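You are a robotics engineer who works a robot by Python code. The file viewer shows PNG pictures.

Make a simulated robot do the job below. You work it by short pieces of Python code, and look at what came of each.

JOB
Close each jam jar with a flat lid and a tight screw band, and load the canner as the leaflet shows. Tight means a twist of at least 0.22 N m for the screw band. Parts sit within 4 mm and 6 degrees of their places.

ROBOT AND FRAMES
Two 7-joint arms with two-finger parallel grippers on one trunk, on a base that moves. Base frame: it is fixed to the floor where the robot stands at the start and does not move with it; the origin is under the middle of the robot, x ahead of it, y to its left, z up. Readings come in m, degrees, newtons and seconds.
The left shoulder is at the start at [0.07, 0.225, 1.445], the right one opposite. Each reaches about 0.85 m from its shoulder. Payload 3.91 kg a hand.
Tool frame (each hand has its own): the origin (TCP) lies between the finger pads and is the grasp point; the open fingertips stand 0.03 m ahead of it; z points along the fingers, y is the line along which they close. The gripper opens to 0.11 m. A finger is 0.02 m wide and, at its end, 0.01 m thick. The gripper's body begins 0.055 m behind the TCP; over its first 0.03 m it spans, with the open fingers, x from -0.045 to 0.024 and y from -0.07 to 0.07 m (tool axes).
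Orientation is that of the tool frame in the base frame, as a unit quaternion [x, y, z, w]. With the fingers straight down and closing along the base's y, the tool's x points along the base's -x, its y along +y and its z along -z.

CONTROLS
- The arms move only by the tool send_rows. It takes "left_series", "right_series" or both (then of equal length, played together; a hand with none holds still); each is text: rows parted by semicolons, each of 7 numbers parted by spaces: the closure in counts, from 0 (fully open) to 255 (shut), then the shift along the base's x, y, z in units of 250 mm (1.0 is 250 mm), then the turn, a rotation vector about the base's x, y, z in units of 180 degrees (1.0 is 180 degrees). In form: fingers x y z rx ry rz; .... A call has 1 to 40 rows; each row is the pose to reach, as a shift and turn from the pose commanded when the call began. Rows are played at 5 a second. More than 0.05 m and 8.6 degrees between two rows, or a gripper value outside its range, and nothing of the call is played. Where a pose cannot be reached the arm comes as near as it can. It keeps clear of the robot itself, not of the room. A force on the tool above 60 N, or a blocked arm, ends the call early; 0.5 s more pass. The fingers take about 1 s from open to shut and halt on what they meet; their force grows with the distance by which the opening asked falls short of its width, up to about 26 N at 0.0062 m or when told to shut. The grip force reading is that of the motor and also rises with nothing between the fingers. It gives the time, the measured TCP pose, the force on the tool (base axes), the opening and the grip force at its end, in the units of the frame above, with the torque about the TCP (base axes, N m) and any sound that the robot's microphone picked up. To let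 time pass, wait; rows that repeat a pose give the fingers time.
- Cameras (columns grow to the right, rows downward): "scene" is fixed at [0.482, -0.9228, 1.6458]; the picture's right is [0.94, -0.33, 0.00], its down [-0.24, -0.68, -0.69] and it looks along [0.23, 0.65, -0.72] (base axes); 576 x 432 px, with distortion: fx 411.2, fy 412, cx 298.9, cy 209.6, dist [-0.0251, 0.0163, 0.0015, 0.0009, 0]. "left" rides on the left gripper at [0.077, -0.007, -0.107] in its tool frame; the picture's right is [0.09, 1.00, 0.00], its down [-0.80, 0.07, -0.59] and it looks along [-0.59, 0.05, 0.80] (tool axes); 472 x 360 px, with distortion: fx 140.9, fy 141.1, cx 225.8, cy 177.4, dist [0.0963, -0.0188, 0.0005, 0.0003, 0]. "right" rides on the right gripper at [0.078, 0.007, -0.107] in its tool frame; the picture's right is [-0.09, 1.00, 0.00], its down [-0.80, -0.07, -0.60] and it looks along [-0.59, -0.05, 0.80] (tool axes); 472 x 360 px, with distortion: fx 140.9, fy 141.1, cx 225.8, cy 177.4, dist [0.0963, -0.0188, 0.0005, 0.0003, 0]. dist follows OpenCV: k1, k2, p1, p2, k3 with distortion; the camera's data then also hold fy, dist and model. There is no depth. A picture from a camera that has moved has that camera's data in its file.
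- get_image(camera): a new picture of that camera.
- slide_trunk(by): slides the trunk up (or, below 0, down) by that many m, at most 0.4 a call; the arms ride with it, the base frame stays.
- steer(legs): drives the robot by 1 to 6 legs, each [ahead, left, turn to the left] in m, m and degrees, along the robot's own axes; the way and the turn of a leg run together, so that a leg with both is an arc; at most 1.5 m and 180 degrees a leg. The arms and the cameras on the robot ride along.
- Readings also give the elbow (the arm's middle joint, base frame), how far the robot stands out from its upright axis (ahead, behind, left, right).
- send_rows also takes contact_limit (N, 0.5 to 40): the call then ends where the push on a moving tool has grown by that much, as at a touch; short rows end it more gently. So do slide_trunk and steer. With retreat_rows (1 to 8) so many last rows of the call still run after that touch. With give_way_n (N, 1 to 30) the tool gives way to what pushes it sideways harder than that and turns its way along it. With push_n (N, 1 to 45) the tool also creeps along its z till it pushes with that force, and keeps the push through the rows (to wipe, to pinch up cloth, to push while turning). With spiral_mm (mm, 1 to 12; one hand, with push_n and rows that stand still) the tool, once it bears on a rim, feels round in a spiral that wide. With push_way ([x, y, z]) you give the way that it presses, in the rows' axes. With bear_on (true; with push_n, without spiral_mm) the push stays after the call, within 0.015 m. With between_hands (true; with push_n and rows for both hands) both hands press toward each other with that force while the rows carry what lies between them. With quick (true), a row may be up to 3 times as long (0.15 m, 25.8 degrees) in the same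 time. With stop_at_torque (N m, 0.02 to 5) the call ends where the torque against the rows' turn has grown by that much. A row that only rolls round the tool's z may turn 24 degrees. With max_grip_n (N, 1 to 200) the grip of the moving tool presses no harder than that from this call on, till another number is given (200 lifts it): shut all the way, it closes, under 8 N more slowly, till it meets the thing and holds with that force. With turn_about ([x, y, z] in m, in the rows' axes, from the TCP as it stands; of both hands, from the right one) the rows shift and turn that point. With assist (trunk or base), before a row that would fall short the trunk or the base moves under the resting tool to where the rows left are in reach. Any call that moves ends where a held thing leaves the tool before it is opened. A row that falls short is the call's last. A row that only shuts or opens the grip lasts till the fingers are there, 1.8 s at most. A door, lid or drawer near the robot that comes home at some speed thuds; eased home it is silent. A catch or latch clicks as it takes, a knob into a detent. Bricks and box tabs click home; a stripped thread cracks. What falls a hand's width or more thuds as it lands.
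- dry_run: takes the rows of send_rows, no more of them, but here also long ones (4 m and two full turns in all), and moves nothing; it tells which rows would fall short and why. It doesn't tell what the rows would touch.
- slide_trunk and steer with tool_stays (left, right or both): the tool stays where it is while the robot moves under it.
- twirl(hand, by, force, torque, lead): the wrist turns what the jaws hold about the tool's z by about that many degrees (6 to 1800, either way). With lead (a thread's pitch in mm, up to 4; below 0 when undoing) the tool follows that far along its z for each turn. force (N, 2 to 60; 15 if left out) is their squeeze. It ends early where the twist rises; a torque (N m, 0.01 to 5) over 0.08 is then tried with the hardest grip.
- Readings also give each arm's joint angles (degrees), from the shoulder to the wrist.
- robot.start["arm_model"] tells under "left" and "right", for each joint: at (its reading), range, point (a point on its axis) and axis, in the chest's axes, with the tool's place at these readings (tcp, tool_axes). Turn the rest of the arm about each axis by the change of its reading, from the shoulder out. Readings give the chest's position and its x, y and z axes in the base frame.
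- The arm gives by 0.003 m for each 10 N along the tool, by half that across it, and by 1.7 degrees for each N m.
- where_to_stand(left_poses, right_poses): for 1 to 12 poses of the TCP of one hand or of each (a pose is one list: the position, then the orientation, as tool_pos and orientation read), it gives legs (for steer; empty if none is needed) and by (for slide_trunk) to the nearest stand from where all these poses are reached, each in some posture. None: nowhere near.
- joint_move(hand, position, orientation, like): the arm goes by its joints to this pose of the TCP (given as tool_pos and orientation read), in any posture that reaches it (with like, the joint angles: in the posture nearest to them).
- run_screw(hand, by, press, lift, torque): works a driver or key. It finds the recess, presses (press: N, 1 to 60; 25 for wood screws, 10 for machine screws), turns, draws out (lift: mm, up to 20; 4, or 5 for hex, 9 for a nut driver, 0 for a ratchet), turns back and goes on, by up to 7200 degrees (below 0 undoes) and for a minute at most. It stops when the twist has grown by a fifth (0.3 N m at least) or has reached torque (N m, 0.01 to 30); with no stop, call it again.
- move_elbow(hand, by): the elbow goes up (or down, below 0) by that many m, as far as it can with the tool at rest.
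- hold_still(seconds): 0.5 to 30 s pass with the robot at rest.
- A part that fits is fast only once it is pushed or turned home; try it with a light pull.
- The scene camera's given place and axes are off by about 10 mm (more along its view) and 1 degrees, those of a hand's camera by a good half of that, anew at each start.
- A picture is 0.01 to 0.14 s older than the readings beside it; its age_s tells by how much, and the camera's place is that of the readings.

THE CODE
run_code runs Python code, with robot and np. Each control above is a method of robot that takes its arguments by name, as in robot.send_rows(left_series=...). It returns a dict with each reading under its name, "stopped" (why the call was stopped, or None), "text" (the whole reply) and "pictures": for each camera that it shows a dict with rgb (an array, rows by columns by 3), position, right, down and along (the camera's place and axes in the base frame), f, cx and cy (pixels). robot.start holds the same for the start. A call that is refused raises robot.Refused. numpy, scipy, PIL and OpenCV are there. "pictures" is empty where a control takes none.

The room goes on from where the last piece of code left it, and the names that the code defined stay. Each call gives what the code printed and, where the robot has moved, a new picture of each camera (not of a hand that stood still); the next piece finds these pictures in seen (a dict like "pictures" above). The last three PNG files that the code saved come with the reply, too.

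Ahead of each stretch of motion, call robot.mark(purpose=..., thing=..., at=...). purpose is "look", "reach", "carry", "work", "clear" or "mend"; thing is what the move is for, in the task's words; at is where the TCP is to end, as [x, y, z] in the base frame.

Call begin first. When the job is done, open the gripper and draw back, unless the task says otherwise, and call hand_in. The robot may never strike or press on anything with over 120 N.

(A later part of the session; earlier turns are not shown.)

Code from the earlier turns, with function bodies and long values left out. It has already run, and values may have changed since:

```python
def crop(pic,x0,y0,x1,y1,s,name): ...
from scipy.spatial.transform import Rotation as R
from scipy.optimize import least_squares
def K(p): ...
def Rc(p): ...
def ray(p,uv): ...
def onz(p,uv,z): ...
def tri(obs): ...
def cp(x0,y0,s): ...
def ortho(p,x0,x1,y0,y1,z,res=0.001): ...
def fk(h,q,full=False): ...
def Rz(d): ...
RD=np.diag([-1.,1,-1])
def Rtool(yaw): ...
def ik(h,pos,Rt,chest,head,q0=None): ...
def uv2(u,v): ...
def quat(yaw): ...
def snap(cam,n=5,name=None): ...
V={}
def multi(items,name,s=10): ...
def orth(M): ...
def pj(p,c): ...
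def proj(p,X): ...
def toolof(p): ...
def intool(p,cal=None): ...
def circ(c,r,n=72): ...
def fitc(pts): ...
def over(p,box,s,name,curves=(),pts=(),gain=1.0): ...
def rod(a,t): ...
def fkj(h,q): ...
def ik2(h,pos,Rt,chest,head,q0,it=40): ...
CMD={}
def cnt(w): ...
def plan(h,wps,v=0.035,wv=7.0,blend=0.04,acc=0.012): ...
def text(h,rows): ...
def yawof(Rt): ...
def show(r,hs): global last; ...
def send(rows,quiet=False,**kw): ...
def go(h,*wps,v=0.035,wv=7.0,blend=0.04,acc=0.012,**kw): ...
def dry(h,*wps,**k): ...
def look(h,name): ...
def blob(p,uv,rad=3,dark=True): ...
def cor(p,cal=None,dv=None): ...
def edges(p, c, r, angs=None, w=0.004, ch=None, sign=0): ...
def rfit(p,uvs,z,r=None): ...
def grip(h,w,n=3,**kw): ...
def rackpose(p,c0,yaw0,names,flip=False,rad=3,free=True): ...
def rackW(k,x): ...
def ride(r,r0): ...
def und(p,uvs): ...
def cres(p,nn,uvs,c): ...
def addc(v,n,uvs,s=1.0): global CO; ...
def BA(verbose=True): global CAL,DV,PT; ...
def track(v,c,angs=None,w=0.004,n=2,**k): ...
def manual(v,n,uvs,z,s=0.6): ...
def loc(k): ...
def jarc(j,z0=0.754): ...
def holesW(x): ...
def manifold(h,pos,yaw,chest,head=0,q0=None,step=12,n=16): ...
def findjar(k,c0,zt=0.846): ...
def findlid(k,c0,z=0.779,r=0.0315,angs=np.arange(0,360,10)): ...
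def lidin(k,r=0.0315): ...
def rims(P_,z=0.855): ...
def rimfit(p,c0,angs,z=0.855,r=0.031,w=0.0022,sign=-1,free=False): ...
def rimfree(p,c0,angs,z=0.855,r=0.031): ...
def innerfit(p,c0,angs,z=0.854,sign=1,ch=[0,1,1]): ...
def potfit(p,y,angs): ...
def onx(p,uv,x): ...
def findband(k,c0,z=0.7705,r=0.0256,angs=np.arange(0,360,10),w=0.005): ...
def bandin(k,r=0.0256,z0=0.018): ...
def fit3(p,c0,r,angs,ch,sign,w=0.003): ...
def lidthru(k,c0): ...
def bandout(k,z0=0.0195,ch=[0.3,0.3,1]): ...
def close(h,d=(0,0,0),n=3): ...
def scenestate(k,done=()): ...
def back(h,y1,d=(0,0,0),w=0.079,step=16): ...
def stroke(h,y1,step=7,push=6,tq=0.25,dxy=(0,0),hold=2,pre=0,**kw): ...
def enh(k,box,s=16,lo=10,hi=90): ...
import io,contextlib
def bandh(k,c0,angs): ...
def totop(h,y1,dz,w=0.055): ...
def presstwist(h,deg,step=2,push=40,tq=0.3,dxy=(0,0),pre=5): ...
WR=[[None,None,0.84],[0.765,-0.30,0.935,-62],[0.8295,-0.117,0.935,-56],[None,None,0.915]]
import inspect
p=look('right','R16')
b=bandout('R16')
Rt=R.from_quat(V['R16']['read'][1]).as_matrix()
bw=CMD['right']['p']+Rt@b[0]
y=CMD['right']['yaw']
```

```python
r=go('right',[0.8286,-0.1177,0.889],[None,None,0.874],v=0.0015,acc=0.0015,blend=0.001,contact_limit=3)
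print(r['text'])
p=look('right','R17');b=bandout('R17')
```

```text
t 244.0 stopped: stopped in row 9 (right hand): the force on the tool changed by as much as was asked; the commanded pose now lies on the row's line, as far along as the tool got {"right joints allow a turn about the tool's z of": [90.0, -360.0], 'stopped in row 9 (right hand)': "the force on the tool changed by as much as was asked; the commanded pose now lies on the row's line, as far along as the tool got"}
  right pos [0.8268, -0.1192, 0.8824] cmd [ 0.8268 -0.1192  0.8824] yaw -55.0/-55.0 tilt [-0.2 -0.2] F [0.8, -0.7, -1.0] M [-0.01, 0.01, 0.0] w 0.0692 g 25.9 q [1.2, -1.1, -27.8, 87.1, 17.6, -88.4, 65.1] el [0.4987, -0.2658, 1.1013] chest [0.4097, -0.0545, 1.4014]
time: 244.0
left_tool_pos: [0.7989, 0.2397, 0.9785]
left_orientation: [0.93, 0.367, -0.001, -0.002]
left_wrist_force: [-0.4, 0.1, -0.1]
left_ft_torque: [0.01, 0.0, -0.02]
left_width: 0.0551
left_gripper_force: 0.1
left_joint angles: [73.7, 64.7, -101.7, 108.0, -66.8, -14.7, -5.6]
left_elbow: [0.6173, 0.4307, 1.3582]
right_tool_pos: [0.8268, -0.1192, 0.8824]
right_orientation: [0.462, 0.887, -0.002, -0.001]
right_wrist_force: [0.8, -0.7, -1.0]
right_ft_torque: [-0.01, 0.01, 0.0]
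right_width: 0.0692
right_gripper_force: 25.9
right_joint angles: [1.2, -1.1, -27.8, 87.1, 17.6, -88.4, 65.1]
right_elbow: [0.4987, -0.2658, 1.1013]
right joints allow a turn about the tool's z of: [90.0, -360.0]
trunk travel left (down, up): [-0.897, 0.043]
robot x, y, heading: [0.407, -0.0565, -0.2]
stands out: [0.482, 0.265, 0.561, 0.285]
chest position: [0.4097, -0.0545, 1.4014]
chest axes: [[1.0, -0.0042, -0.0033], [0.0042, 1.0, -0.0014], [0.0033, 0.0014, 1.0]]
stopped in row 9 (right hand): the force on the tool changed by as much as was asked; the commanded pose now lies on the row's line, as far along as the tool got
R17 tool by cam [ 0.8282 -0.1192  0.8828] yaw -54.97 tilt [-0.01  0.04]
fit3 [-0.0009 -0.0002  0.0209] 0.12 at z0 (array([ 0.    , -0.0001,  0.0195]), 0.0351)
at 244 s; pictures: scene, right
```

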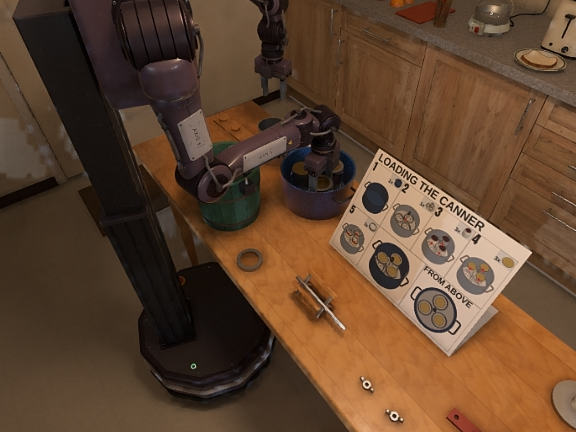

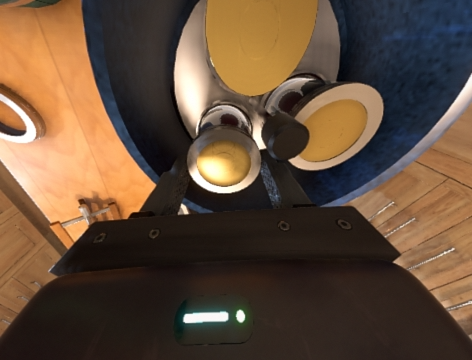

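```python
CMD['right']['p'][:2]=[0.8286,-0.1177]
robot.mark(purpose='work',thing='screw band on the right jam jar',at=[0.8286,-0.1177,0.877])
r=stroke('right',-150,step=7,push=6,tq=0.25)
p=look('right','R18');b=bandout('R18')
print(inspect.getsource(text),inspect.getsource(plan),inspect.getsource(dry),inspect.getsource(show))
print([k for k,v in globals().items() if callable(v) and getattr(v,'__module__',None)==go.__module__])
```

```text
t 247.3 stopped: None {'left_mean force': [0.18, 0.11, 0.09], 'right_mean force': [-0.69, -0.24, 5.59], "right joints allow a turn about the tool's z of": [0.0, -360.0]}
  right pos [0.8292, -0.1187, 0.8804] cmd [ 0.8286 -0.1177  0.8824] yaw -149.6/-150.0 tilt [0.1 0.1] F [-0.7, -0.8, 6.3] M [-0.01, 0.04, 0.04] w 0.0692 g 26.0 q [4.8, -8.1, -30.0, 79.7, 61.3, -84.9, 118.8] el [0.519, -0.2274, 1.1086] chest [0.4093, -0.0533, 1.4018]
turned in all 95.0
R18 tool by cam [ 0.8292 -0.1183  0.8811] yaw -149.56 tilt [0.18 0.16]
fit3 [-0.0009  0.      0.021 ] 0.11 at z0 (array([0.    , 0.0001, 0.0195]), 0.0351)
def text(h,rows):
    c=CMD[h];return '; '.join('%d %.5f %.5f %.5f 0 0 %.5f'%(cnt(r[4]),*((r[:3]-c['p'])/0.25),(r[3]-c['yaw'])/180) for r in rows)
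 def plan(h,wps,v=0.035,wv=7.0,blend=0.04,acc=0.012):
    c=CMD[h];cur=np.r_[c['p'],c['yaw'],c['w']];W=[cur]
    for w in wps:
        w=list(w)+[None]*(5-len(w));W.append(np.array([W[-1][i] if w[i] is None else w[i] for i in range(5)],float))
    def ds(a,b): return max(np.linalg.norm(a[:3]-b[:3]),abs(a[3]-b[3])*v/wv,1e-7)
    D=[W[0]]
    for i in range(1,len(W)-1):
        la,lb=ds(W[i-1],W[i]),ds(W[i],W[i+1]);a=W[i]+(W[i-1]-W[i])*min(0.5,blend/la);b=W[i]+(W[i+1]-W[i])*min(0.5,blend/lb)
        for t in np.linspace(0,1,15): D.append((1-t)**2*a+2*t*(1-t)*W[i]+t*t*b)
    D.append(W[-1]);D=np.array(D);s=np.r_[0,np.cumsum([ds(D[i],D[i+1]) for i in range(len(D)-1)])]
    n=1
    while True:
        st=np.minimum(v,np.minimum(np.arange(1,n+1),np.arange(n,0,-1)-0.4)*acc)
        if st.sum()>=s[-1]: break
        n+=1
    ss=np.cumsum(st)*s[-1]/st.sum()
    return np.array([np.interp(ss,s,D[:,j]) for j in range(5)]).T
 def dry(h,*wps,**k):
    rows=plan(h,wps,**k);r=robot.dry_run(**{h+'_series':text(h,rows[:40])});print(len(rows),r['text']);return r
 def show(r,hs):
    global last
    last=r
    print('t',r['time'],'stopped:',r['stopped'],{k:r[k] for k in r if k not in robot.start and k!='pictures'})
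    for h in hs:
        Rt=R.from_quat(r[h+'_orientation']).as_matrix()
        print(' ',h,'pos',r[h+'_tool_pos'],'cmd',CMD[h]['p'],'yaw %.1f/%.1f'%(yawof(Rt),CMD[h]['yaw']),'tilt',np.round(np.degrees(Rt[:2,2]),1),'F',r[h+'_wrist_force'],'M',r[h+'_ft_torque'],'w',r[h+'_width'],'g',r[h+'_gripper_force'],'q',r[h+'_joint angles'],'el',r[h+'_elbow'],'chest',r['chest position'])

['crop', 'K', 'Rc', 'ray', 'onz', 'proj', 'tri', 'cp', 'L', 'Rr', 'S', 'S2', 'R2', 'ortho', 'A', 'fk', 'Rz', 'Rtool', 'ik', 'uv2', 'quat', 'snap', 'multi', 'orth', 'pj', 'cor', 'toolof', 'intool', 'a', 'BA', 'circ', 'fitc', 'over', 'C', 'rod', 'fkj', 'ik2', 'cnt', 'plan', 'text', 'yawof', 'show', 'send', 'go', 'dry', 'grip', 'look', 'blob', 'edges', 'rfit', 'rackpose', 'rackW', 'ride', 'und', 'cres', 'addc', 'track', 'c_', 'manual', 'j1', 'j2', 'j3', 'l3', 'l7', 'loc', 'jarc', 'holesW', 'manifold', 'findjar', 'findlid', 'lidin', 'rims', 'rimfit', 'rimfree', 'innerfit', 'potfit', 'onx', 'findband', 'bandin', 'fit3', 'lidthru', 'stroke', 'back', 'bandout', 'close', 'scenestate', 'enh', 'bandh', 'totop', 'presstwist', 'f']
at 247 s; pictures: scene, right
```

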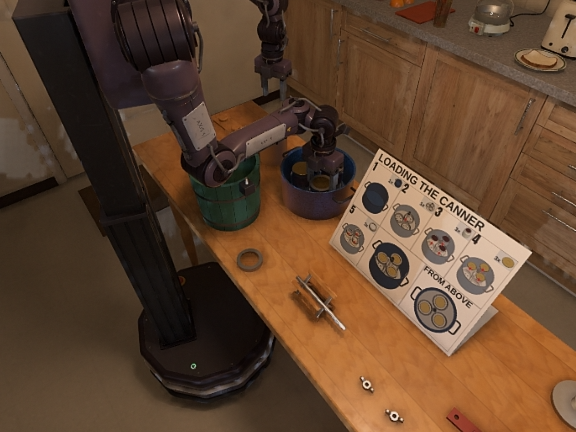

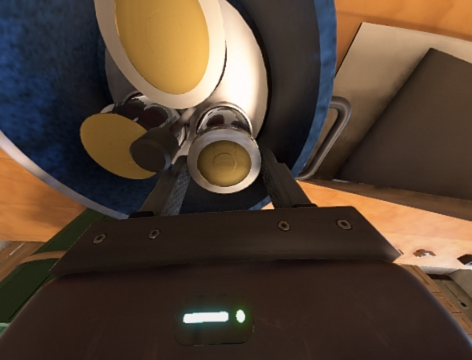

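```python
r=back('right',-55,(0,0,0.001))
p=look('right','R19');b=bandout('R19')
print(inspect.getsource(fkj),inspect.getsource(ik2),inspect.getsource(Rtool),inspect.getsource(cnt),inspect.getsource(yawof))
for h in ('left','right'):
    m=robot.start['arm_model'][h];print(h,m)
```

```text
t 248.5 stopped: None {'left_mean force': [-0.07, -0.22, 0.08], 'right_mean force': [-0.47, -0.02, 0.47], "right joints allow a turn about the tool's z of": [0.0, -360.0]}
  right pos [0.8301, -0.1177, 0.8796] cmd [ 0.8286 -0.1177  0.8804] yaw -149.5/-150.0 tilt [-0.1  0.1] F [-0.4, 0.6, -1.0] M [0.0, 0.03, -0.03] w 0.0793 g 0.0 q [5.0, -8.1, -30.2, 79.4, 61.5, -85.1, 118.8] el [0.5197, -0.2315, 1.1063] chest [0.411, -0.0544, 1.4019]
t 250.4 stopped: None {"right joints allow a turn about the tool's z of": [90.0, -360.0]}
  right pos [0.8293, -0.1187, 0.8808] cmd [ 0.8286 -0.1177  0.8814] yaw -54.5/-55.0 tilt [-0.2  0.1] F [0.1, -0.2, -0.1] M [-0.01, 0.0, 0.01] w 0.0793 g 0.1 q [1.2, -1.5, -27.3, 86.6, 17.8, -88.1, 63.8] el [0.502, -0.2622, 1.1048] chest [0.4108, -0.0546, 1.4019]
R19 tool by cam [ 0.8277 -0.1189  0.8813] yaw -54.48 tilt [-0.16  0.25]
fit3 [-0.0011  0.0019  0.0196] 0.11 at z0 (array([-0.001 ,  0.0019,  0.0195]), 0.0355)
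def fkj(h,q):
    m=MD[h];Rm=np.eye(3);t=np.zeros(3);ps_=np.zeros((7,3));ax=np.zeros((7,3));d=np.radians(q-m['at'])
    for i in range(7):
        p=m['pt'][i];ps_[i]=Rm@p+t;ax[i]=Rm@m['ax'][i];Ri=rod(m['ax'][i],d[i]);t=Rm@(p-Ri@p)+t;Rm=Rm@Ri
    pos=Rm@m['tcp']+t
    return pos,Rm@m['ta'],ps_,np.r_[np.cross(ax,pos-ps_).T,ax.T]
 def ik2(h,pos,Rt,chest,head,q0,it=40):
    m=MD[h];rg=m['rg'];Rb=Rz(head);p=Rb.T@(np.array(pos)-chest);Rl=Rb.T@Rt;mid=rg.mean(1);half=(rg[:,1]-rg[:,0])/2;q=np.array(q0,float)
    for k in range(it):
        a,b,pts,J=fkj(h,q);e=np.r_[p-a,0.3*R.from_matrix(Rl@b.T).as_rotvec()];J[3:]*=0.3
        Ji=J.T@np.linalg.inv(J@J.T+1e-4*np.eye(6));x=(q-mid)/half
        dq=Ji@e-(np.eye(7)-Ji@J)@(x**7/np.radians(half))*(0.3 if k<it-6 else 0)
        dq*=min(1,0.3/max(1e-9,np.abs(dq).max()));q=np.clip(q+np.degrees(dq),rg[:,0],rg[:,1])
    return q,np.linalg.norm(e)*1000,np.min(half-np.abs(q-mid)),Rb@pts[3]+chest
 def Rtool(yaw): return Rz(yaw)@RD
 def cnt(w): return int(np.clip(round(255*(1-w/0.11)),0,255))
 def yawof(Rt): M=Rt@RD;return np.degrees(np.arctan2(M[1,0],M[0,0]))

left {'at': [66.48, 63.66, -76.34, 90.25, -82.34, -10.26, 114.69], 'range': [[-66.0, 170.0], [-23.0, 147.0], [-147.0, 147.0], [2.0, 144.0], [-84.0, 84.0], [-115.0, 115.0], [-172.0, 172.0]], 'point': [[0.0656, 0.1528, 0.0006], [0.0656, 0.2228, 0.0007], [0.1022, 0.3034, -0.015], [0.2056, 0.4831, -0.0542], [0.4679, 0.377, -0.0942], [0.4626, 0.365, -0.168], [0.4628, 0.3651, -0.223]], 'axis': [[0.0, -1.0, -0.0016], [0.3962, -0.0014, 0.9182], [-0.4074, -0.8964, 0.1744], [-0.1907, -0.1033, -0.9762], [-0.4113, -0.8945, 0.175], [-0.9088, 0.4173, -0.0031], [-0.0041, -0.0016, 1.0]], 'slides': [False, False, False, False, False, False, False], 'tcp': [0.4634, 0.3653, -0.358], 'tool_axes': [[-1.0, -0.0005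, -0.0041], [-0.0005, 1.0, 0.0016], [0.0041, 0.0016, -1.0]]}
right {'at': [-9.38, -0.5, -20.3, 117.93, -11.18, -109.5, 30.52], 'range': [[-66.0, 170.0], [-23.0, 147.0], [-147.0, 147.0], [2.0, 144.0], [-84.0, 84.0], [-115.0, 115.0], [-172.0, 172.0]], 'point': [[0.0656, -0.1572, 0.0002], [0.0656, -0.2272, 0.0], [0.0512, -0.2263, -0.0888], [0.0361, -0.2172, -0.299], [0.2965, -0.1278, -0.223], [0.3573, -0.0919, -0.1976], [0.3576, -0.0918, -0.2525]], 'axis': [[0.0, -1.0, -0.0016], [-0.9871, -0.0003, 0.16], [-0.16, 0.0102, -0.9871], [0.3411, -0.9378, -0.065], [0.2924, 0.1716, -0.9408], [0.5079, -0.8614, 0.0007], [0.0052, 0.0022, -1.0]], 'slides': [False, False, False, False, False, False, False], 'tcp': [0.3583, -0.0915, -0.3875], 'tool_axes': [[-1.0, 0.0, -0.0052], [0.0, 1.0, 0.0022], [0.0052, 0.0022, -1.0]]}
at 250 s; pictures: scene, right
```

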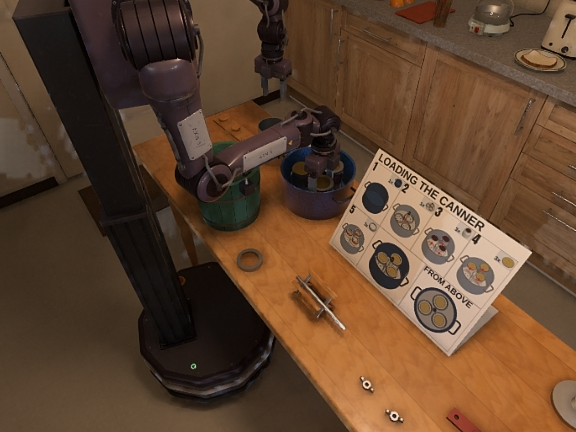

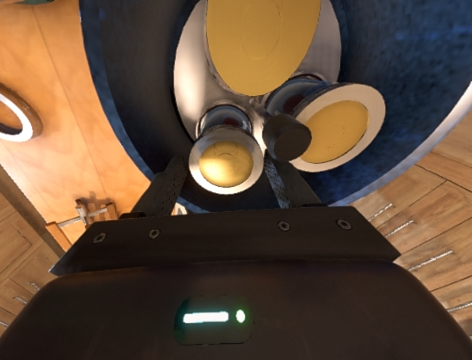

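```python
def bandoff(h,k):
    with contextlib.redirect_stdout(io.StringIO()):
        look(h,k);b=bandout(k)[0]
    d=Rtool(CMD[h]['yaw'])@b;print(k,'band in tool',b,'base',d,'top z',last[h+'_tool_pos'][2]-b[2]);return d
r=close('right',(0.0015,0.0003,0),n=1)
r=stroke('right',-149,step=9,push=6,tq=0.25,dxy=(-0.001,0),pre=2)
d=bandoff('right','R20')
r=back('right',-55,(0.001,0,0.001))
d=bandoff('right','R21')
```

```text
t 251.6 stopped: None {"right joints allow a turn about the tool's z of": [90.0, -360.0]}
  right pos [0.8313, -0.1188, 0.8796] cmd [ 0.8301 -0.1174  0.8814] yaw -54.8/-55.0 tilt [-0.4  0.1] F [0.5, -1.6, 2.7] M [0.0, -0.06, 0.0] w 0.0687 g 26.1 q [1.7, -1.7, -27.4, 85.9, 17.9, -88.2, 64.0] el [0.5041, -0.2632, 1.1022] chest [0.4106, -0.0548, 1.4019]
t 254.9 stopped: stopped in row 14 (right hand): the arm was blocked (arm near the robot's body); the commanded pose is now the measured one {"right joints allow a turn about the tool's z of": [0.0, -360.0], 'stops so far': 1, 'stopped in row 14 (right hand)': "the arm was blocked (arm near the robot's body); the commanded pose is now the measured one"}
  right pos [0.8293, -0.1186, 0.8798] cmd [ 0.8293 -0.1174  0.8814] yaw -144.8/-144.8 tilt [0.  0.3] F [-0.6, -1.4, 3.0] M [-0.07, -0.03, 0.01] w 0.0687 g 25.7 q [4.8, -8.3, -29.7, 79.4, 60.7, -84.7, 114.4] el [0.5187, -0.2289, 1.1072] chest [0.4117, -0.0525, 1.4012]
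turned in all 184.83409226954947
R20 band in tool [ 0.     -0.0001  0.02  ] base [-0.    0.   -0.02] top z 0.8598469173241585
t 255.7 stopped: None {'left_mean force': [0.08, 0.12, 0.06], 'right_mean force': [-0.27, -0.21, 1.56], "right joints allow a turn about the tool's z of": [0.0, -360.0], 'stops so far': 1}
  right pos [0.8306, -0.1174, 0.8789] cmd [ 0.8291 -0.1174  0.8798] yaw -144.8/-144.8 tilt [-0.1  0.2] F [0.0, -0.4, 0.0] M [-0.02, 0.01, -0.01] w 0.0789 g 0.0 q [4.8, -8.2, -29.8, 79.4, 60.7, -84.8, 114.4] el [0.5187, -0.2289, 1.1072] chest [0.4118, -0.0543, 1.4027]
t 257.5 stopped: None {"right joints allow a turn about the tool's z of": [90.0, -360.0], 'stops so far': 1}
  right pos [0.8319, -0.1171, 0.8804] cmd [ 0.8301 -0.1174  0.8808] yaw -54.5/-55.0 tilt [-0.5 -0.3] F [0.2, 0.1, -0.2] M [0.0, 0.04, 0.01] w 0.0789 g 0.0 q [2.0, -1.7, -27.9, 85.6, 19.4, -88.5, 62.9] el [0.504, -0.2624, 1.1016] chest [0.4115, -0.0545, 1.4028]
R21 band in tool [-0.0009  0.0006  0.0207] base [ 0.001  -0.0004 -0.0207] top z 0.859704662553112
at 258 s; pictures: scene
```

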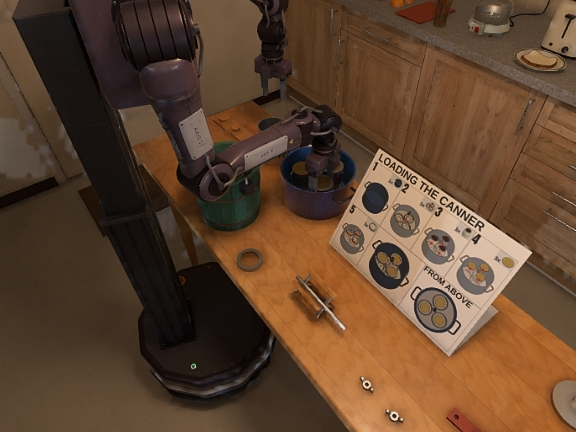

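```python
for z in (1.0,1.03,1.06):
    print('z',z)
    r=dry('right',[None,None,z,-55],[None,None,z,-150],v=0.03,wv=7,blend=0.001)
chest=np.array(last['chest position']);qL=np.array(last['left_joint angles']);qR=np.array(last['right_joint angles'])
def Rside(az,pitch,camup):
    a=np.radians(az);p=np.radians(pitch);z=np.array([np.cos(a)*np.cos(p),np.sin(a)*np.cos(p),-np.sin(p)])
    y=np.array([-np.sin(a),np.cos(a),0])*(-1 if camup else 1);x=np.cross(y,z);return np.c_[x,y,z]
for cu in (True,False):
  for az in (-20,-40,-60,-80,-100):
    for pt in (0,15):
        q,e,m,el=ik2('left',[0.83,-0.118,0.97],Rside(az,pt,cu),chest,0,qL,80)
        print(cu,az,pt,Rside(az,pt,cu)[2,0].round(1),q.round(0),round(e,1),round(m),el)
print(ik2('right',[0.83,-0.118,1.04],Rtool(-70),chest,0,qR))
```

```text
z 1.0
20 every row is in reach
z 1.03
21 every row is in reach
z 1.06
22 right hand would fall short: row 7, 8, 9, 10, 11, 12, 13, 14, 15, 16, 17, 18, 19, 20, 21, 22 (row 7: joint 6 at its end (1 is at the shoulder); short by 0.009 m and 0.0 degrees; another posture of the arm reaches the last pose; with assist the robot looks for a place from which the rows are in reach)
True -20 0 1.0 [  64.  -20. -147.   75.  -68. -104.   32.] 30.2 0 [0.72   0.0567 1.2659]
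True -20 15 1.0 [  79.  -19. -147.   92.  -39.  -87.    7.] 40.7 0 [0.7494 0.0606 1.3354]
True -40 0 1.0 [  26.   24. -101.   81.   55.    3. -138.] 0.0 29 [0.5987 0.2734 1.1495]
True -40 15 1.0 [  37.   29. -108.   93.   46.  -18. -135.] 0.0 37 [0.6353 0.2959 1.182 ]
True -60 0 1.0 [  36.   30. -105.   80.   41.   17. -129.] 0.0 42 [0.631  0.2999 1.1813]
True -60 15 1.0 [  43.   35. -106.   93.   26.    1. -131.] 0.0 41 [0.648  0.3245 1.2118]
True -80 0 1.0 [  43.   29. -106.   73.   28.   37. -125.] 0.0 41 [0.6591 0.2974 1.202 ]
True -80 15 1.0 [  50.   34. -106.   86.   11.   21. -130.] 0.0 41 [0.6718 0.3221 1.2338]
True -100 0 1.0 [  50.   22. -110.   60.   21.   58. -122.] 0.0 37 [0.6904 0.2636 1.2143]
True -100 15 1.0 [  58.   27. -110.   73.    0.   43. -132.] 0.0 37 [0.7074 0.2896 1.2531]
False -20 0 -1.0 [  1.  11. -72.  78.  53.   9.  21.] 0.0 31 [0.4919 0.2097 1.1061]
False -20 15 -1.0 [  9.  17. -80.  89.  53. -16.  20.] 0.0 31 [0.525  0.2384 1.1151]
False -40 0 -1.0 [ 14.  25. -82.  84.  41.  11.  32.] 0.0 43 [0.5467 0.2767 1.1319]
False -40 15 -1.0 [ 20.  30. -86.  95.  34. -11.  32.] 0.0 49 [0.5697 0.3019 1.1506]
False -60 0 -1.0 [ 20.  31. -80.  83.  20.  24.  35.] 0.0 54 [0.5735 0.3061 1.1543]
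False -60 15 -1.0 [ 26.  36. -82.  94.  11.   4.  37.] 0.0 50 [0.5918 0.3289 1.1767]
False -80 0 -1.0 [ 28.  30. -76.  75.  -5.  40.  31.] 0.0 53 [0.6067 0.3025 1.1678]
False -80 15 -1.0 [ 33.  35. -79.  86. -11.  21.  34.] 0.0 58 [0.6221 0.3245 1.1915]
False -100 0 -1.0 [ 40.  22. -79.  58. -32.  57.  18.] 0.0 45 [0.6642 0.2607 1.1871]
False -100 15 -1.0 [ 43.  27. -81.  70. -34.  39.  23.] 0.0 50 [0.6695 0.2879 1.2059]
(array([   8.8182,    3.5168,  -32.7347,  106.9058,   19.3649, -113.8759,   84.2395]), np.float64(1.8125436372151204e-13), np.float64(1.124149152868057), array([ 0.5406, -0.2889,  1.1091]))
at 258 s; pictures: scene
```

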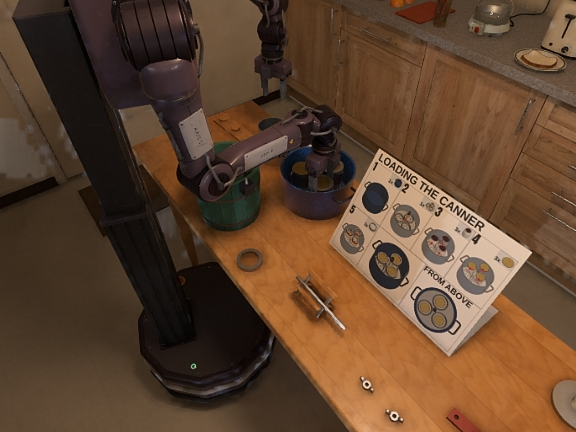

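```python
def cycle(h,y0,y1,k,d,dxy=(0,0),push=5):
    r=close(h,(d[0],d[1],0),n=1)
    r=stroke(h,y1,step=8.4,push=push,tq=0.25,dxy=dxy,pre=1,hold=1)
    if r['stopped']: print(r['text']);return None
    r=back(h,y0,(-dxy[0],-dxy[1],0.001))
    return bandoff(h,k)
d=cycle('right',-55,-139,'R22',(0.0002,0),dxy=(-0.001,0))
if d is not None and np.hypot(*d[:2])<0.003:
    d=cycle('right',-55,-139,'R23',0.6*d,dxy=(-0.001,0))
```

```text
t 258.6 stopped: None {"right joints allow a turn about the tool's z of": [90.0, -360.0], 'stops so far': 1}
  right pos [0.8304, -0.1185, 0.881] cmd [ 0.8303 -0.1174  0.8808] yaw -55.1/-55.0 tilt [-0.7 -0. ] F [1.9, -1.5, 2.2] M [-0.03, -0.06, -0.02] w 0.0688 g 26.3 q [1.8, -1.8, -27.8, 85.8, 19.6, -88.5, 63.1] el [0.5038, -0.2635, 1.1048] chest [0.4115, -0.0546, 1.4028]
t 261.3 stopped: None {"right joints allow a turn about the tool's z of": [0.0, -360.0], 'stops so far': 1}
  right pos [0.8303, -0.1185, 0.8801] cmd [ 0.8293 -0.1174  0.8808] yaw -138.7/-139.0 tilt [-0.1  0.5] F [-0.2, -1.6, 6.0] M [-0.06, -0.01, 0.01] w 0.0688 g 25.8 q [4.7, -8.6, -29.3, 79.5, 61.0, -84.6, 107.6] el [0.5171, -0.2266, 1.1117] chest [0.4113, -0.0541, 1.4028]
turned in all 268.8340922695495
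t 262.5 stopped: None {'left_mean force': [0.41, -0.1, 0.06], 'right_mean force': [-0.01, -0.33, -0.12], "right joints allow a turn about the tool's z of": [0.0, -360.0], 'stops so far': 1}
  right pos [0.8304, -0.1181, 0.8805] cmd [ 0.8293 -0.1174  0.8801] yaw -138.9/-139.0 tilt [-0.1  0.6] F [-1.0, 0.0, -0.1] M [0.01, -0.01, 0.03] w 0.0786 g 0.1 q [4.9, -8.5, -29.6, 79.4, 61.3, -84.9, 107.7] el [0.5182, -0.2271, 1.1086] chest [0.4117, -0.0542, 1.4028]
t 264.3 stopped: None {"right joints allow a turn about the tool's z of": [80.0, -360.0], 'stops so far': 1}
  right pos [0.8303, -0.1178, 0.8791] cmd [ 0.8303 -0.1174  0.8811] yaw -54.7/-55.0 tilt [-0.5 -0.2] F [-0.5, -0.6, -0.8] M [-0.01, -0.01, 0.02] w 0.0786 g 0.0 q [2.1, -1.9, -28.5, 85.4, 22.7, -88.4, 60.3] el [0.505, -0.2624, 1.1041] chest [0.4115, -0.0545, 1.4028]
R22 band in tool [-0.0001  0.0007  0.0207] base [ 0.0006  0.0003 -0.0207] top z 0.8583559021228399
t 265.7 stopped: None {"right joints allow a turn about the tool's z of": [80.0, -360.0], 'stops so far': 1}
  right pos [0.8306, -0.1168, 0.8797] cmd [ 0.8307 -0.1172  0.8811] yaw -54.9/-55.0 tilt [-0.6 -0.1] F [0.3, -0.2, 0.0] M [0.03, -0.05, 0.0] w 0.0689 g 26.1 q [2.1, -2.1, -28.5, 85.3, 22.8, -88.3, 60.4] el [0.5024, -0.2604, 1.1013] chest [0.4117, -0.0545, 1.4027]
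t 268.4 stopped: None {"right joints allow a turn about the tool's z of": [0.0, -360.0], 'stops so far': 1}
  right pos [0.8293, -0.1168, 0.8782] cmd [ 0.8297 -0.1172  0.8811] yaw -138.8/-139.0 tilt [-0.2  0.6] F [0.4, -0.2, 3.5] M [0.06, -0.02, -0.03] w 0.0689 g 25.9 q [4.4, -8.0, -29.6, 79.8, 57.7, -85.0, 111.1] el [0.5159, -0.228, 1.1085] chest [0.4117, -0.0532, 1.4023]
turned in all 352.8340922695495
t 269.1 stopped: None {'left_mean force': [-0.11, 0.08, -0.3], 'right_mean force': [0.32, 0.18, 2.31], "right joints allow a turn about the tool's z of": [0.0, -360.0], 'stops so far': 1}
  right pos [0.8293, -0.116, 0.8764] cmd [ 0.8297 -0.1172  0.8782] yaw -138.8/-139.0 tilt [-0.3  0.5] F [0.8, 0.1, -1.1] M [0.03, 0.03, -0.01] w 0.0793 g 0.1 q [4.2, -8.1, -29.3, 79.7, 57.5, -84.7, 111.1] el [0.5149, -0.2291, 1.1079] chest [0.4114, -0.0532, 1.4012]
t 270.9 stopped: None {"right joints allow a turn about the tool's z of": [80.0, -360.0], 'stops so far': 1}
  right pos [0.8318, -0.1171, 0.8772] cmd [ 0.8307 -0.1172  0.8792] yaw -54.6/-55.0 tilt [-0.2 -0. ] F [-0.1, 0.2, 0.2] M [0.0, -0.01, 0.01] w 0.0793 g 0.2 q [1.7, -1.8, -27.8, 85.5, 19.1, -87.7, 63.2] el [0.5005, -0.2593, 1.1055] chest [0.4112, -0.0534, 1.4013]
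R23 band in tool [-0.      0.001   0.0193] base [ 0.0009  0.0006 -0.0193] top z 0.8579126166670372
at 271 s; pictures: scene
```

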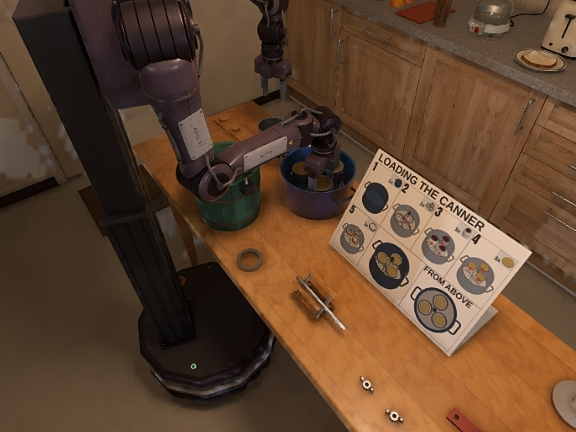

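```python
d=cycle('right',-55,-139,'R24',0.5*d,dxy=(-0.001,0))
print(bandh('R24',(0.831,-0.117),np.arange(60,200,4)))
p=V['R24'];over(loc('R24'),(100,0,400,220),3.5,'a.png',[],gain=1.3)
```

```text
t 272.3 stopped: None {"right joints allow a turn about the tool's z of": [80.0, -360.0], 'stops so far': 1}
  right pos [0.8318, -0.1157, 0.8777] cmd [ 0.8311 -0.117   0.8792] yaw -54.9/-55.0 tilt [-0.3 -0.3] F [-0.2, 0.5, 1.0] M [0.1, 0.02, -0.05] w 0.069 g 26.2 q [1.9, -1.9, -28.0, 85.2, 19.3, -87.8, 63.5] el [0.502, -0.2628, 1.1026] chest [0.411, -0.0533, 1.4014]
t 274.9 stopped: None {"right joints allow a turn about the tool's z of": [0.0, -360.0], 'stops so far': 1}
  right pos [0.8302, -0.117, 0.8765] cmd [ 0.8301 -0.117   0.8792] yaw -138.7/-139.0 tilt [-0.2  0.3] F [0.1, 0.0, 3.7] M [0.02, -0.03, 0.03] w 0.069 g 25.6 q [4.2, -8.0, -29.4, 79.6, 55.8, -84.6, 112.8] el [0.5133, -0.2313, 1.1087] chest [0.4119, -0.0539, 1.4031]
turned in all 436.8340922695495
t 276.1 stopped: None {'left_mean force': [0.13, 0.09, -0.24], 'right_mean force': [-0.14, 0.14, -0.03], "right joints allow a turn about the tool's z of": [0.0, -360.0], 'stops so far': 1}
  right pos [0.8304, -0.1166, 0.8768] cmd [ 0.8301 -0.117   0.8765] yaw -138.5/-139.0 tilt [-0.4  0.3] F [-0.5, -0.8, -0.2] M [0.01, 0.01, 0.01] w 0.079 g 0.0 q [4.4, -7.8, -29.8, 79.6, 55.9, -84.9, 112.7] el [0.5165, -0.2296, 1.1085] chest [0.4124, -0.0538, 1.4031]
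t 277.9 stopped: None {"right joints allow a turn about the tool's z of": [80.0, -360.0], 'stops so far': 1}
  right pos [0.8304, -0.1168, 0.8773] cmd [ 0.8311 -0.117   0.8775] yaw -54.9/-55.0 tilt [-0.6 -0.2] F [-0.2, 0.2, 0.1] M [0.0, 0.02, 0.0] w 0.079 g 0.0 q [1.8, -1.9, -27.5, 84.9, 17.3, -87.7, 64.9] el [0.5039, -0.2619, 1.1067] chest [0.4124, -0.054, 1.4031]
R24 band in tool [-0.0003  0.0004  0.0187] base [ 0.0005  0.     -0.0187] top z 0.8586164668865592
Traceback (most recent call last):
  File "code101", line 2, in <module>
    print(bandh('R24',(0.831,-0.117),np.arange(60,200,4)))
          ~~~~~^^^^^^^^^^^^^^^^^^^^^^^^^^^^^^^^^^^^^^^^^^
  File "code85", line 6, in bandh
    pc=potfit(p,0,angs);q=fit3(p,[*pc,0.8745],0.112,angs,[1,0,-1],1)[0]
  File "code61", line 10, in potfit
    e=edges(p,c,0.112,y+np.array(angs),w,ch=[1,0,-1],sign=1);e=e[(e[:,1]>2)&(e[:,1]<198)];c,_,er,n=rfit(p,e,0.8745,0.112)
  File "code12", line 64, in edges
    prof=np.array([map_coordinates(g[y0:y1,x0:x1,k],[uv[:,1]-y0,uv[:,0]-x0],order=3,mode='nearest') for k in range(g.shape[2])])
                   ~~~~~~~~~~~~~~~^^^^^^^^^^^^^^^^^^^^^^^^^^^^^^^^^^^^^^^^^^^^^^^^^^^^^^^^^^^^^^^^^
ValueError: can't extend empty axis 1 using modes other than 'constant' or 'empty'
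at 278 s; pictures: scene
```

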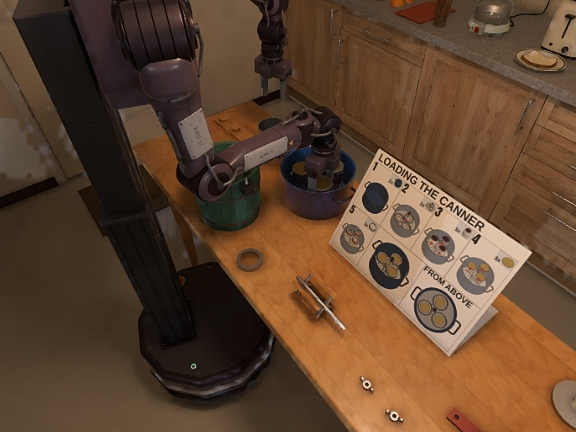

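```python
TILT={'left':0.0,'right':0.0}
def R6(yaw,t): return Rz(yaw)@R.from_euler('y',t,degrees=True).as_matrix()@RD
def cur6(h): c=CMD[h];return np.r_[c['p'],c['yaw'],c['w'],TILT[h]]
def plan6(h,wps,v=0.035,wv=7.5,blend=0.04,acc=0.012,start=None):
    W=[cur6(h) if start is None else np.array(start,float)]
    for w in wps:
        w=list(w)+[None]*(6-len(w));W.append(np.array([W[-1][i] if w[i] is None else w[i] for i in range(6)],float))
    def ds(a,b): return max(np.linalg.norm(a[:3]-b[:3]),np.hypot(a[3]-b[3],a[5]-b[5])*v/wv,1e-7)
    D=[W[0]]
    for i in range(1,len(W)-1):
        la,lb=ds(W[i-1],W[i]),ds(W[i],W[i+1]);a=W[i]+(W[i-1]-W[i])*min(0.5,blend/la);b=W[i]+(W[i+1]-W[i])*min(0.5,blend/lb)
        for t in np.linspace(0,1,15): D.append((1-t)**2*a+2*t*(1-t)*W[i]+t*t*b)
    D.append(W[-1]);D=np.array(D);s=np.r_[0,np.cumsum([ds(D[i],D[i+1]) for i in range(len(D)-1)])]
    n=1
    while True:
        st=np.minimum(v,np.minimum(np.arange(1,n+1),np.arange(n,0,-1)-0.4)*acc)
        if st.sum()>=s[-1]: break
        n+=1
    ss=np.cumsum(st)*s[-1]/st.sum()
    return np.array([np.interp(ss,s,D[:,j]) for j in range(6)]).T
def text6(h,rows):
    c=cur6(h);R0=R6(c[3],c[5])
    return '; '.join('%d %.5f %.5f %.5f %.5f %.5f %.5f'%(cnt(r[4]),*((r[:3]-c[:3])/0.25),*(R.from_matrix(R6(r[3],r[5])@R0.T).as_rotvec()/np.pi)) for r in rows)
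def pad6(rows):
    n=max(len(x) for x in rows.values());return {h:np.vstack([x]+[x[-1:]]*(n-len(x))) for h,x in rows.items()}
def dry6(rows):
    rows=pad6(rows);r=robot.dry_run(**{h+'_series':text6(h,x) for h,x in rows.items()});print([len(x) for x in rows.values()],r['text']);return r
def send6(rows,**kw):
    global last
    rows=pad6(rows);r=robot.send_rows(**{h+'_series':text6(h,x) for h,x in rows.items()},**kw);last=r
    print('t',r['time'],'stopped:',r['stopped'],{k:r[k] for k in r if k not in robot.start and k!='pictures'})
    for h,x in rows.items():
        CMD[h]=dict(p=x[-1,:3].copy(),yaw=x[-1,3],w=x[-1,4]);TILT[h]=x[-1,5]
        if r['stopped']:
            Rm=R.from_quat(r[h+'_orientation']).as_matrix()
            s=least_squares(lambda u:R.from_matrix(R6(*u)@Rm.T).as_rotvec(),[x[len(x)//2,3],x[len(x)//2,5]]).x
            mv=np.ptp(x[:,:3],axis=0)>0.003;CMD[h]['p'][mv]=np.array(r[h+'_tool_pos'])[mv]
            if np.ptp(x[:,3])>0.01: CMD[h]['yaw']=s[0]
            if np.ptp(x[:,5])>0.01: TILT[h]=s[1]
    both(r);return r
def both(r):
    for h in ('left','right'):
        Rm=R.from_quat(r[h+'_orientation']).as_matrix();e=np.degrees(R.from_matrix(Rm@R6(CMD[h]['yaw'],TILT[h]).T).as_rotvec())
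        print(' ',h,'pos',r[h+'_tool_pos'],'cmd',cur6(h),'rot err',e.round(1),'F',r[h+'_wrist_force'],'M',r[h+'_ft_torque'],'w',r[h+'_width'],'g',r[h+'_gripper_force'],'q',r[h+'_joint angles'],'chest z',r['chest position'][2])
AZ=-70;TL=86;uL=R6(AZ-180,TL)[:,2];G=np.array([0.831,-0.117,0.963]);print(uL,R6(AZ-180,TL)[:,0])
pre=G-0.10*uL
WL=[[*(G-0.19*uL+[0,0,0.012]),AZ-180,0.10,TL-6],[*pre,AZ-180,0.10,TL]]
rl=plan6('left',WL+[list(G)]);q=np.array(last['left_joint angles']);chest=np.array(last['chest position'])
for x in rl:
    q,e,m,el=ik2('left',x[:3],R6(x[3],x[5]),chest,0,q,20);P=fkj('left',q)[2]+chest
    print(x.round(3),q.round(0),round(e,1),P[4].round(2),P[5].round(2))
rr=plan6('right',[[None,None,1.033]],v=0.02,acc=0.004)
rows=pad6({'left':rl,'right':rr});tw=plan6('right',[[None,None,None,-135]],start=rr[-1],acc=0.035)
dry6({'left':rl,'right':np.vstack([rows['right'],tw])})
```

```text
[ 0.3412 -0.9374 -0.0698] [ 0.0239 -0.0655  0.9976]
[   0.799    0.237    0.98  -138.908    0.056    1.474] [  75.   64. -103.  108.  -66.  -16.   -7.] 0.0 [0.81 0.25 1.24] [0.8  0.23 1.17]
[   0.798    0.23     0.98  -143.077    0.057    4.421] [  75.   63. -104.  110.  -65.  -20.   -9.] 0.0 [0.8  0.24 1.24] [0.79 0.22 1.17]
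[   0.796    0.221    0.981 -149.157    0.06     8.718] [  74.   63. -105.  114.  -64.  -26.  -12.] 0.0 [0.79 0.22 1.24] [0.77 0.21 1.17]
[   0.794    0.211    0.981 -155.237    0.062   13.016] [  72.   63. -104.  117.  -62.  -33.  -17.] 0.0 [0.77 0.21 1.24] [0.76 0.19 1.17]
[   0.793    0.201    0.982 -161.318    0.065   17.314] [  69.   64. -103.  120.  -58.  -39.  -24.] 0.0 [0.76 0.21 1.23] [0.74 0.18 1.16]
[   0.791    0.192    0.982 -167.398    0.067   21.612] [  65.   66. -101.  122.  -52.  -45.  -33.] 0.0 [0.74 0.21 1.22] [0.72 0.18 1.16]
[   0.789    0.182    0.983 -173.478    0.07    25.91 ] [  60.   68. -101.  125.  -41.  -50.  -48.] 0.0 [0.72 0.22 1.21] [0.71 0.17 1.15]
[   0.787    0.172    0.983 -179.558    0.072   30.207] [  56.   71. -101.  127.  -24.  -52.  -66.] 0.0 [0.69 0.23 1.2 ] [0.69 0.17 1.15]
[   0.785    0.163    0.984 -185.638    0.074   34.505] [  50.   73. -102.  128.   -6.  -50.  -86.] 0.0 [0.66 0.23 1.18] [0.68 0.17 1.14]
[   0.784    0.153    0.984 -191.718    0.077   38.803] [  45.   74. -103.  128.    8.  -46. -102.] 0.0 [0.64 0.24 1.17] [0.67 0.18 1.13]
[   0.782    0.144    0.984 -197.798    0.079   43.101] [  40.   75. -102.  127.   17.  -39. -114.] 0.0 [0.62 0.24 1.15] [0.66 0.18 1.12]
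[   0.78     0.134    0.985 -203.879    0.082   47.399] [  36.   75. -100.  126.   22.  -31. -122.] 0.0 [0.61 0.25 1.14] [0.65 0.19 1.11]
[   0.778    0.124    0.985 -209.959    0.084   51.697] [  33.   75.  -99.  124.   24.  -23. -127.] 0.0 [0.6  0.25 1.13] [0.65 0.2  1.1 ]
[   0.776    0.115    0.986 -216.039    0.086   55.994] [  30.   74.  -98.  122.   25.  -14. -131.] 0.0 [0.6  0.26 1.12] [0.65 0.21 1.09]
[   0.775    0.105    0.986 -222.119    0.089   60.292] [  29.   74.  -96.  119.   25.   -6. -133.] 0.0 [0.61 0.26 1.11] [0.65 0.22 1.08]
[   0.773    0.096    0.987 -228.199    0.091   64.59 ] [  28.   73.  -95.  116.   24.    3. -135.] 0.0 [0.61 0.27 1.1 ] [0.66 0.22 1.07]
[   0.771    0.086    0.987 -234.279    0.094   68.888] [  28.   71.  -94.  112.   22.   12. -136.] 0.0 [0.62 0.28 1.09] [0.67 0.23 1.06]
[   0.769    0.076    0.988 -240.36     0.096   73.186] [  29.   69.  -94.  108.   20.   20. -137.] 0.0 [0.63 0.28 1.08] [0.68 0.23 1.04]
[   0.768    0.064    0.987 -246.34     0.099   77.616] [  30.   66.  -94.  104.   19.   29. -138.] 0.0 [0.65 0.28 1.07] [0.69 0.23 1.03]
[   0.776    0.033    0.982 -249.875    0.1     81.893] [  31.   60.  -95.   99.   19.   33. -138.] 0.0 [0.67 0.26 1.05] [0.71 0.21 1.01]
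[   0.788    0.001    0.975 -250.       0.1     84.172] [  32.   53.  -95.   94.   21.   32. -137.] 0.0 [0.68 0.23 1.03] [0.72 0.18 0.99]
[   0.8     -0.031    0.97  -250.       0.1     85.578] [  32.   47.  -96.   90.   22.   31. -136.] 0.0 [0.69 0.2  1.02] [0.73 0.15 0.98]
[   0.811   -0.063    0.967 -250.       0.1     86.   ] [  34.   42.  -97.   87.   23.   29. -135.] 0.0 [0.7  0.17 1.01] [0.75 0.11 0.98]
[   0.822   -0.092    0.965 -250.       0.1     86.   ] [  35.   37.  -97.   84.   23.   27. -134.] 0.0 [0.71 0.14 1.01] [0.76 0.09 0.98]
[   0.829   -0.11     0.963 -250.       0.1     86.   ] [  36.   33.  -98.   81.   24.   25. -133.] 0.0 [0.72 0.12 1.  ] [0.76 0.07 0.98]
[   0.831   -0.117    0.963 -250.       0.1     86.   ] [  37.   32.  -99.   80.   25.   25. -132.] 0.0 [0.72 0.12 1.  ] [0.77 0.06 0.98]
[38, 38] every row is in reach
at 278 s; pictures: scene
```

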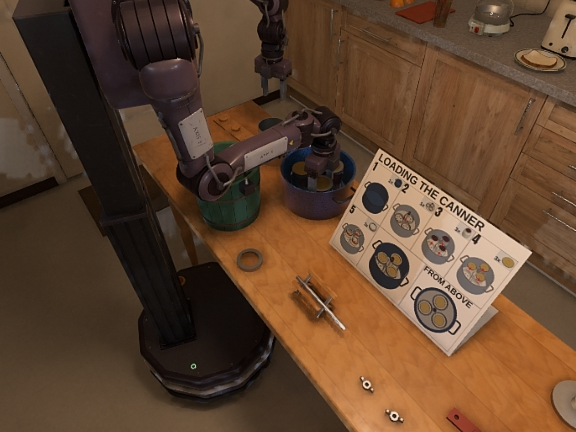

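```python
robot.mark(purpose='reach',thing='right jam jar, to hold it while its screw band is tightened',at=[0.831,-0.117,0.963])
r=close('right',(0.0002,0,0),n=2)
ZR=CMD['right']['p'].copy();print('home',ZR,r['right_tool_pos'])
d=bandoff('right','R25')
if abs(r['right_width']-0.069)<0.0015 and r['right_gripper_force']>24:
    r=send6({'left':plan6('left',WL),'right':plan6('right',[[None,None,1.033]],v=0.016,acc=0.003)})
    d=bandoff('right','R26');p=look('left','L57')
```

```text
t 279.3 stopped: None {"right joints allow a turn about the tool's z of": [80.0, -360.0], 'stops so far': 1}
  right pos [0.8309, -0.1167, 0.8772] cmd [ 0.8313 -0.117   0.8775] yaw -55.0/-55.0 tilt [-0.6  0.3] F [-0.2, -0.9, -0.1] M [0.03, -0.06, -0.03] w 0.0681 g 25.8 q [1.6, -2.2, -27.0, 85.0, 17.2, -87.4, 64.7] el [0.5035, -0.2589, 1.1038] chest [0.4109, -0.0543, 1.4026]
home [ 0.8313 -0.117   0.8775] [0.8309, -0.1167, 0.8772]
R25 band in tool [ 0.     -0.0001  0.0184] base [-0.0001 -0.0001 -0.0184] top z 0.8587518670725669
t 284.5 stopped: None {"left joints allow a turn about the tool's z of": [60.0, -360.0], "right joints allow a turn about the tool's z of": [110.0, -50.0], 'stops so far': 1}
  left pos [0.7953, -0.0231, 0.9679] cmd [   0.7969   -0.0233    0.97   -250.        0.1      86.    ] rot err [-0.2 -0.   0.2] F [-0.4, 0.5, 0.3] M [0.02, -0.01, 0.04] w 0.0998 g 0.1 q [43.8, 45.3, -114.8, 89.0, 38.4, 28.3, -127.0] chest z 1.4037
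  right pos [0.8314, -0.1168, 1.0318] cmd [  0.8313  -0.117    1.033  -55.       0.       0.    ] rot err [ 0.2  0.7 -0. ] F [0.2, 0.4, -4.5] M [0.0, 0.01, 0.0] w 0.0681 g 26.1 q [7.7, 2.3, -31.4, 106.2, 16.8, -112.7, 70.1] chest z 1.4037
R26 band in tool [ 0.     -0.0001  0.0184] base [-0.0001 -0.     -0.0184] top z 1.0133596643088745
L57 tool by cam [ 0.7987 -0.022   0.969 ] yaw 109.61 tilt [ 19.69 -53.67]
at 284 s; pictures: scene, right, left
```

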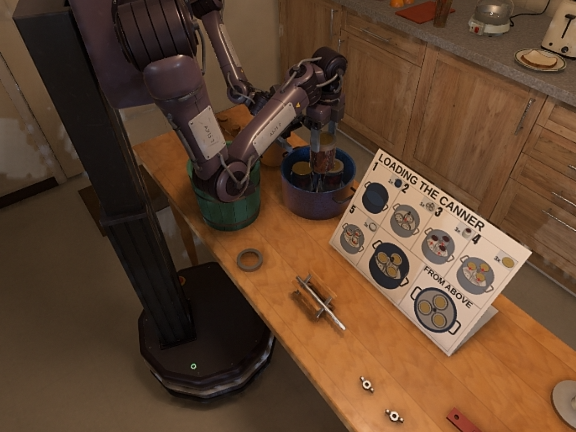

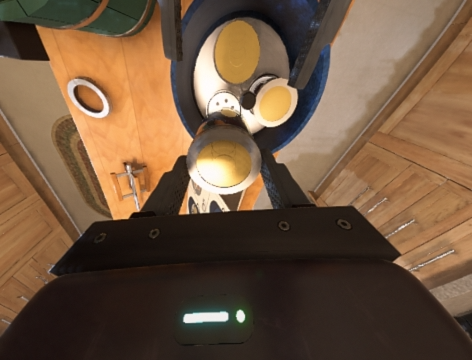

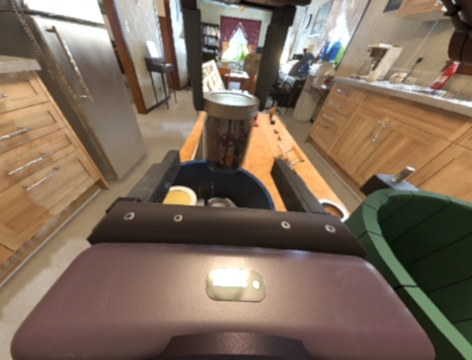

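```python
p=loc('L57');c=CMD['right']['p'][:2]
over(p,(170,50,290,180),8,'a.png',[circ([*c,1.0135],0.0355),circ([*c,1.0015],0.0355),circ([*c,0.963],0.035),circ([*c,0.92],0.035)],gain=1.6)
over(cor(snap('scene',name='S21')),(230,40,400,230),5,'b.png',gain=1.5)
```

```text
at 284 s; pictures: a.png, b.png
```

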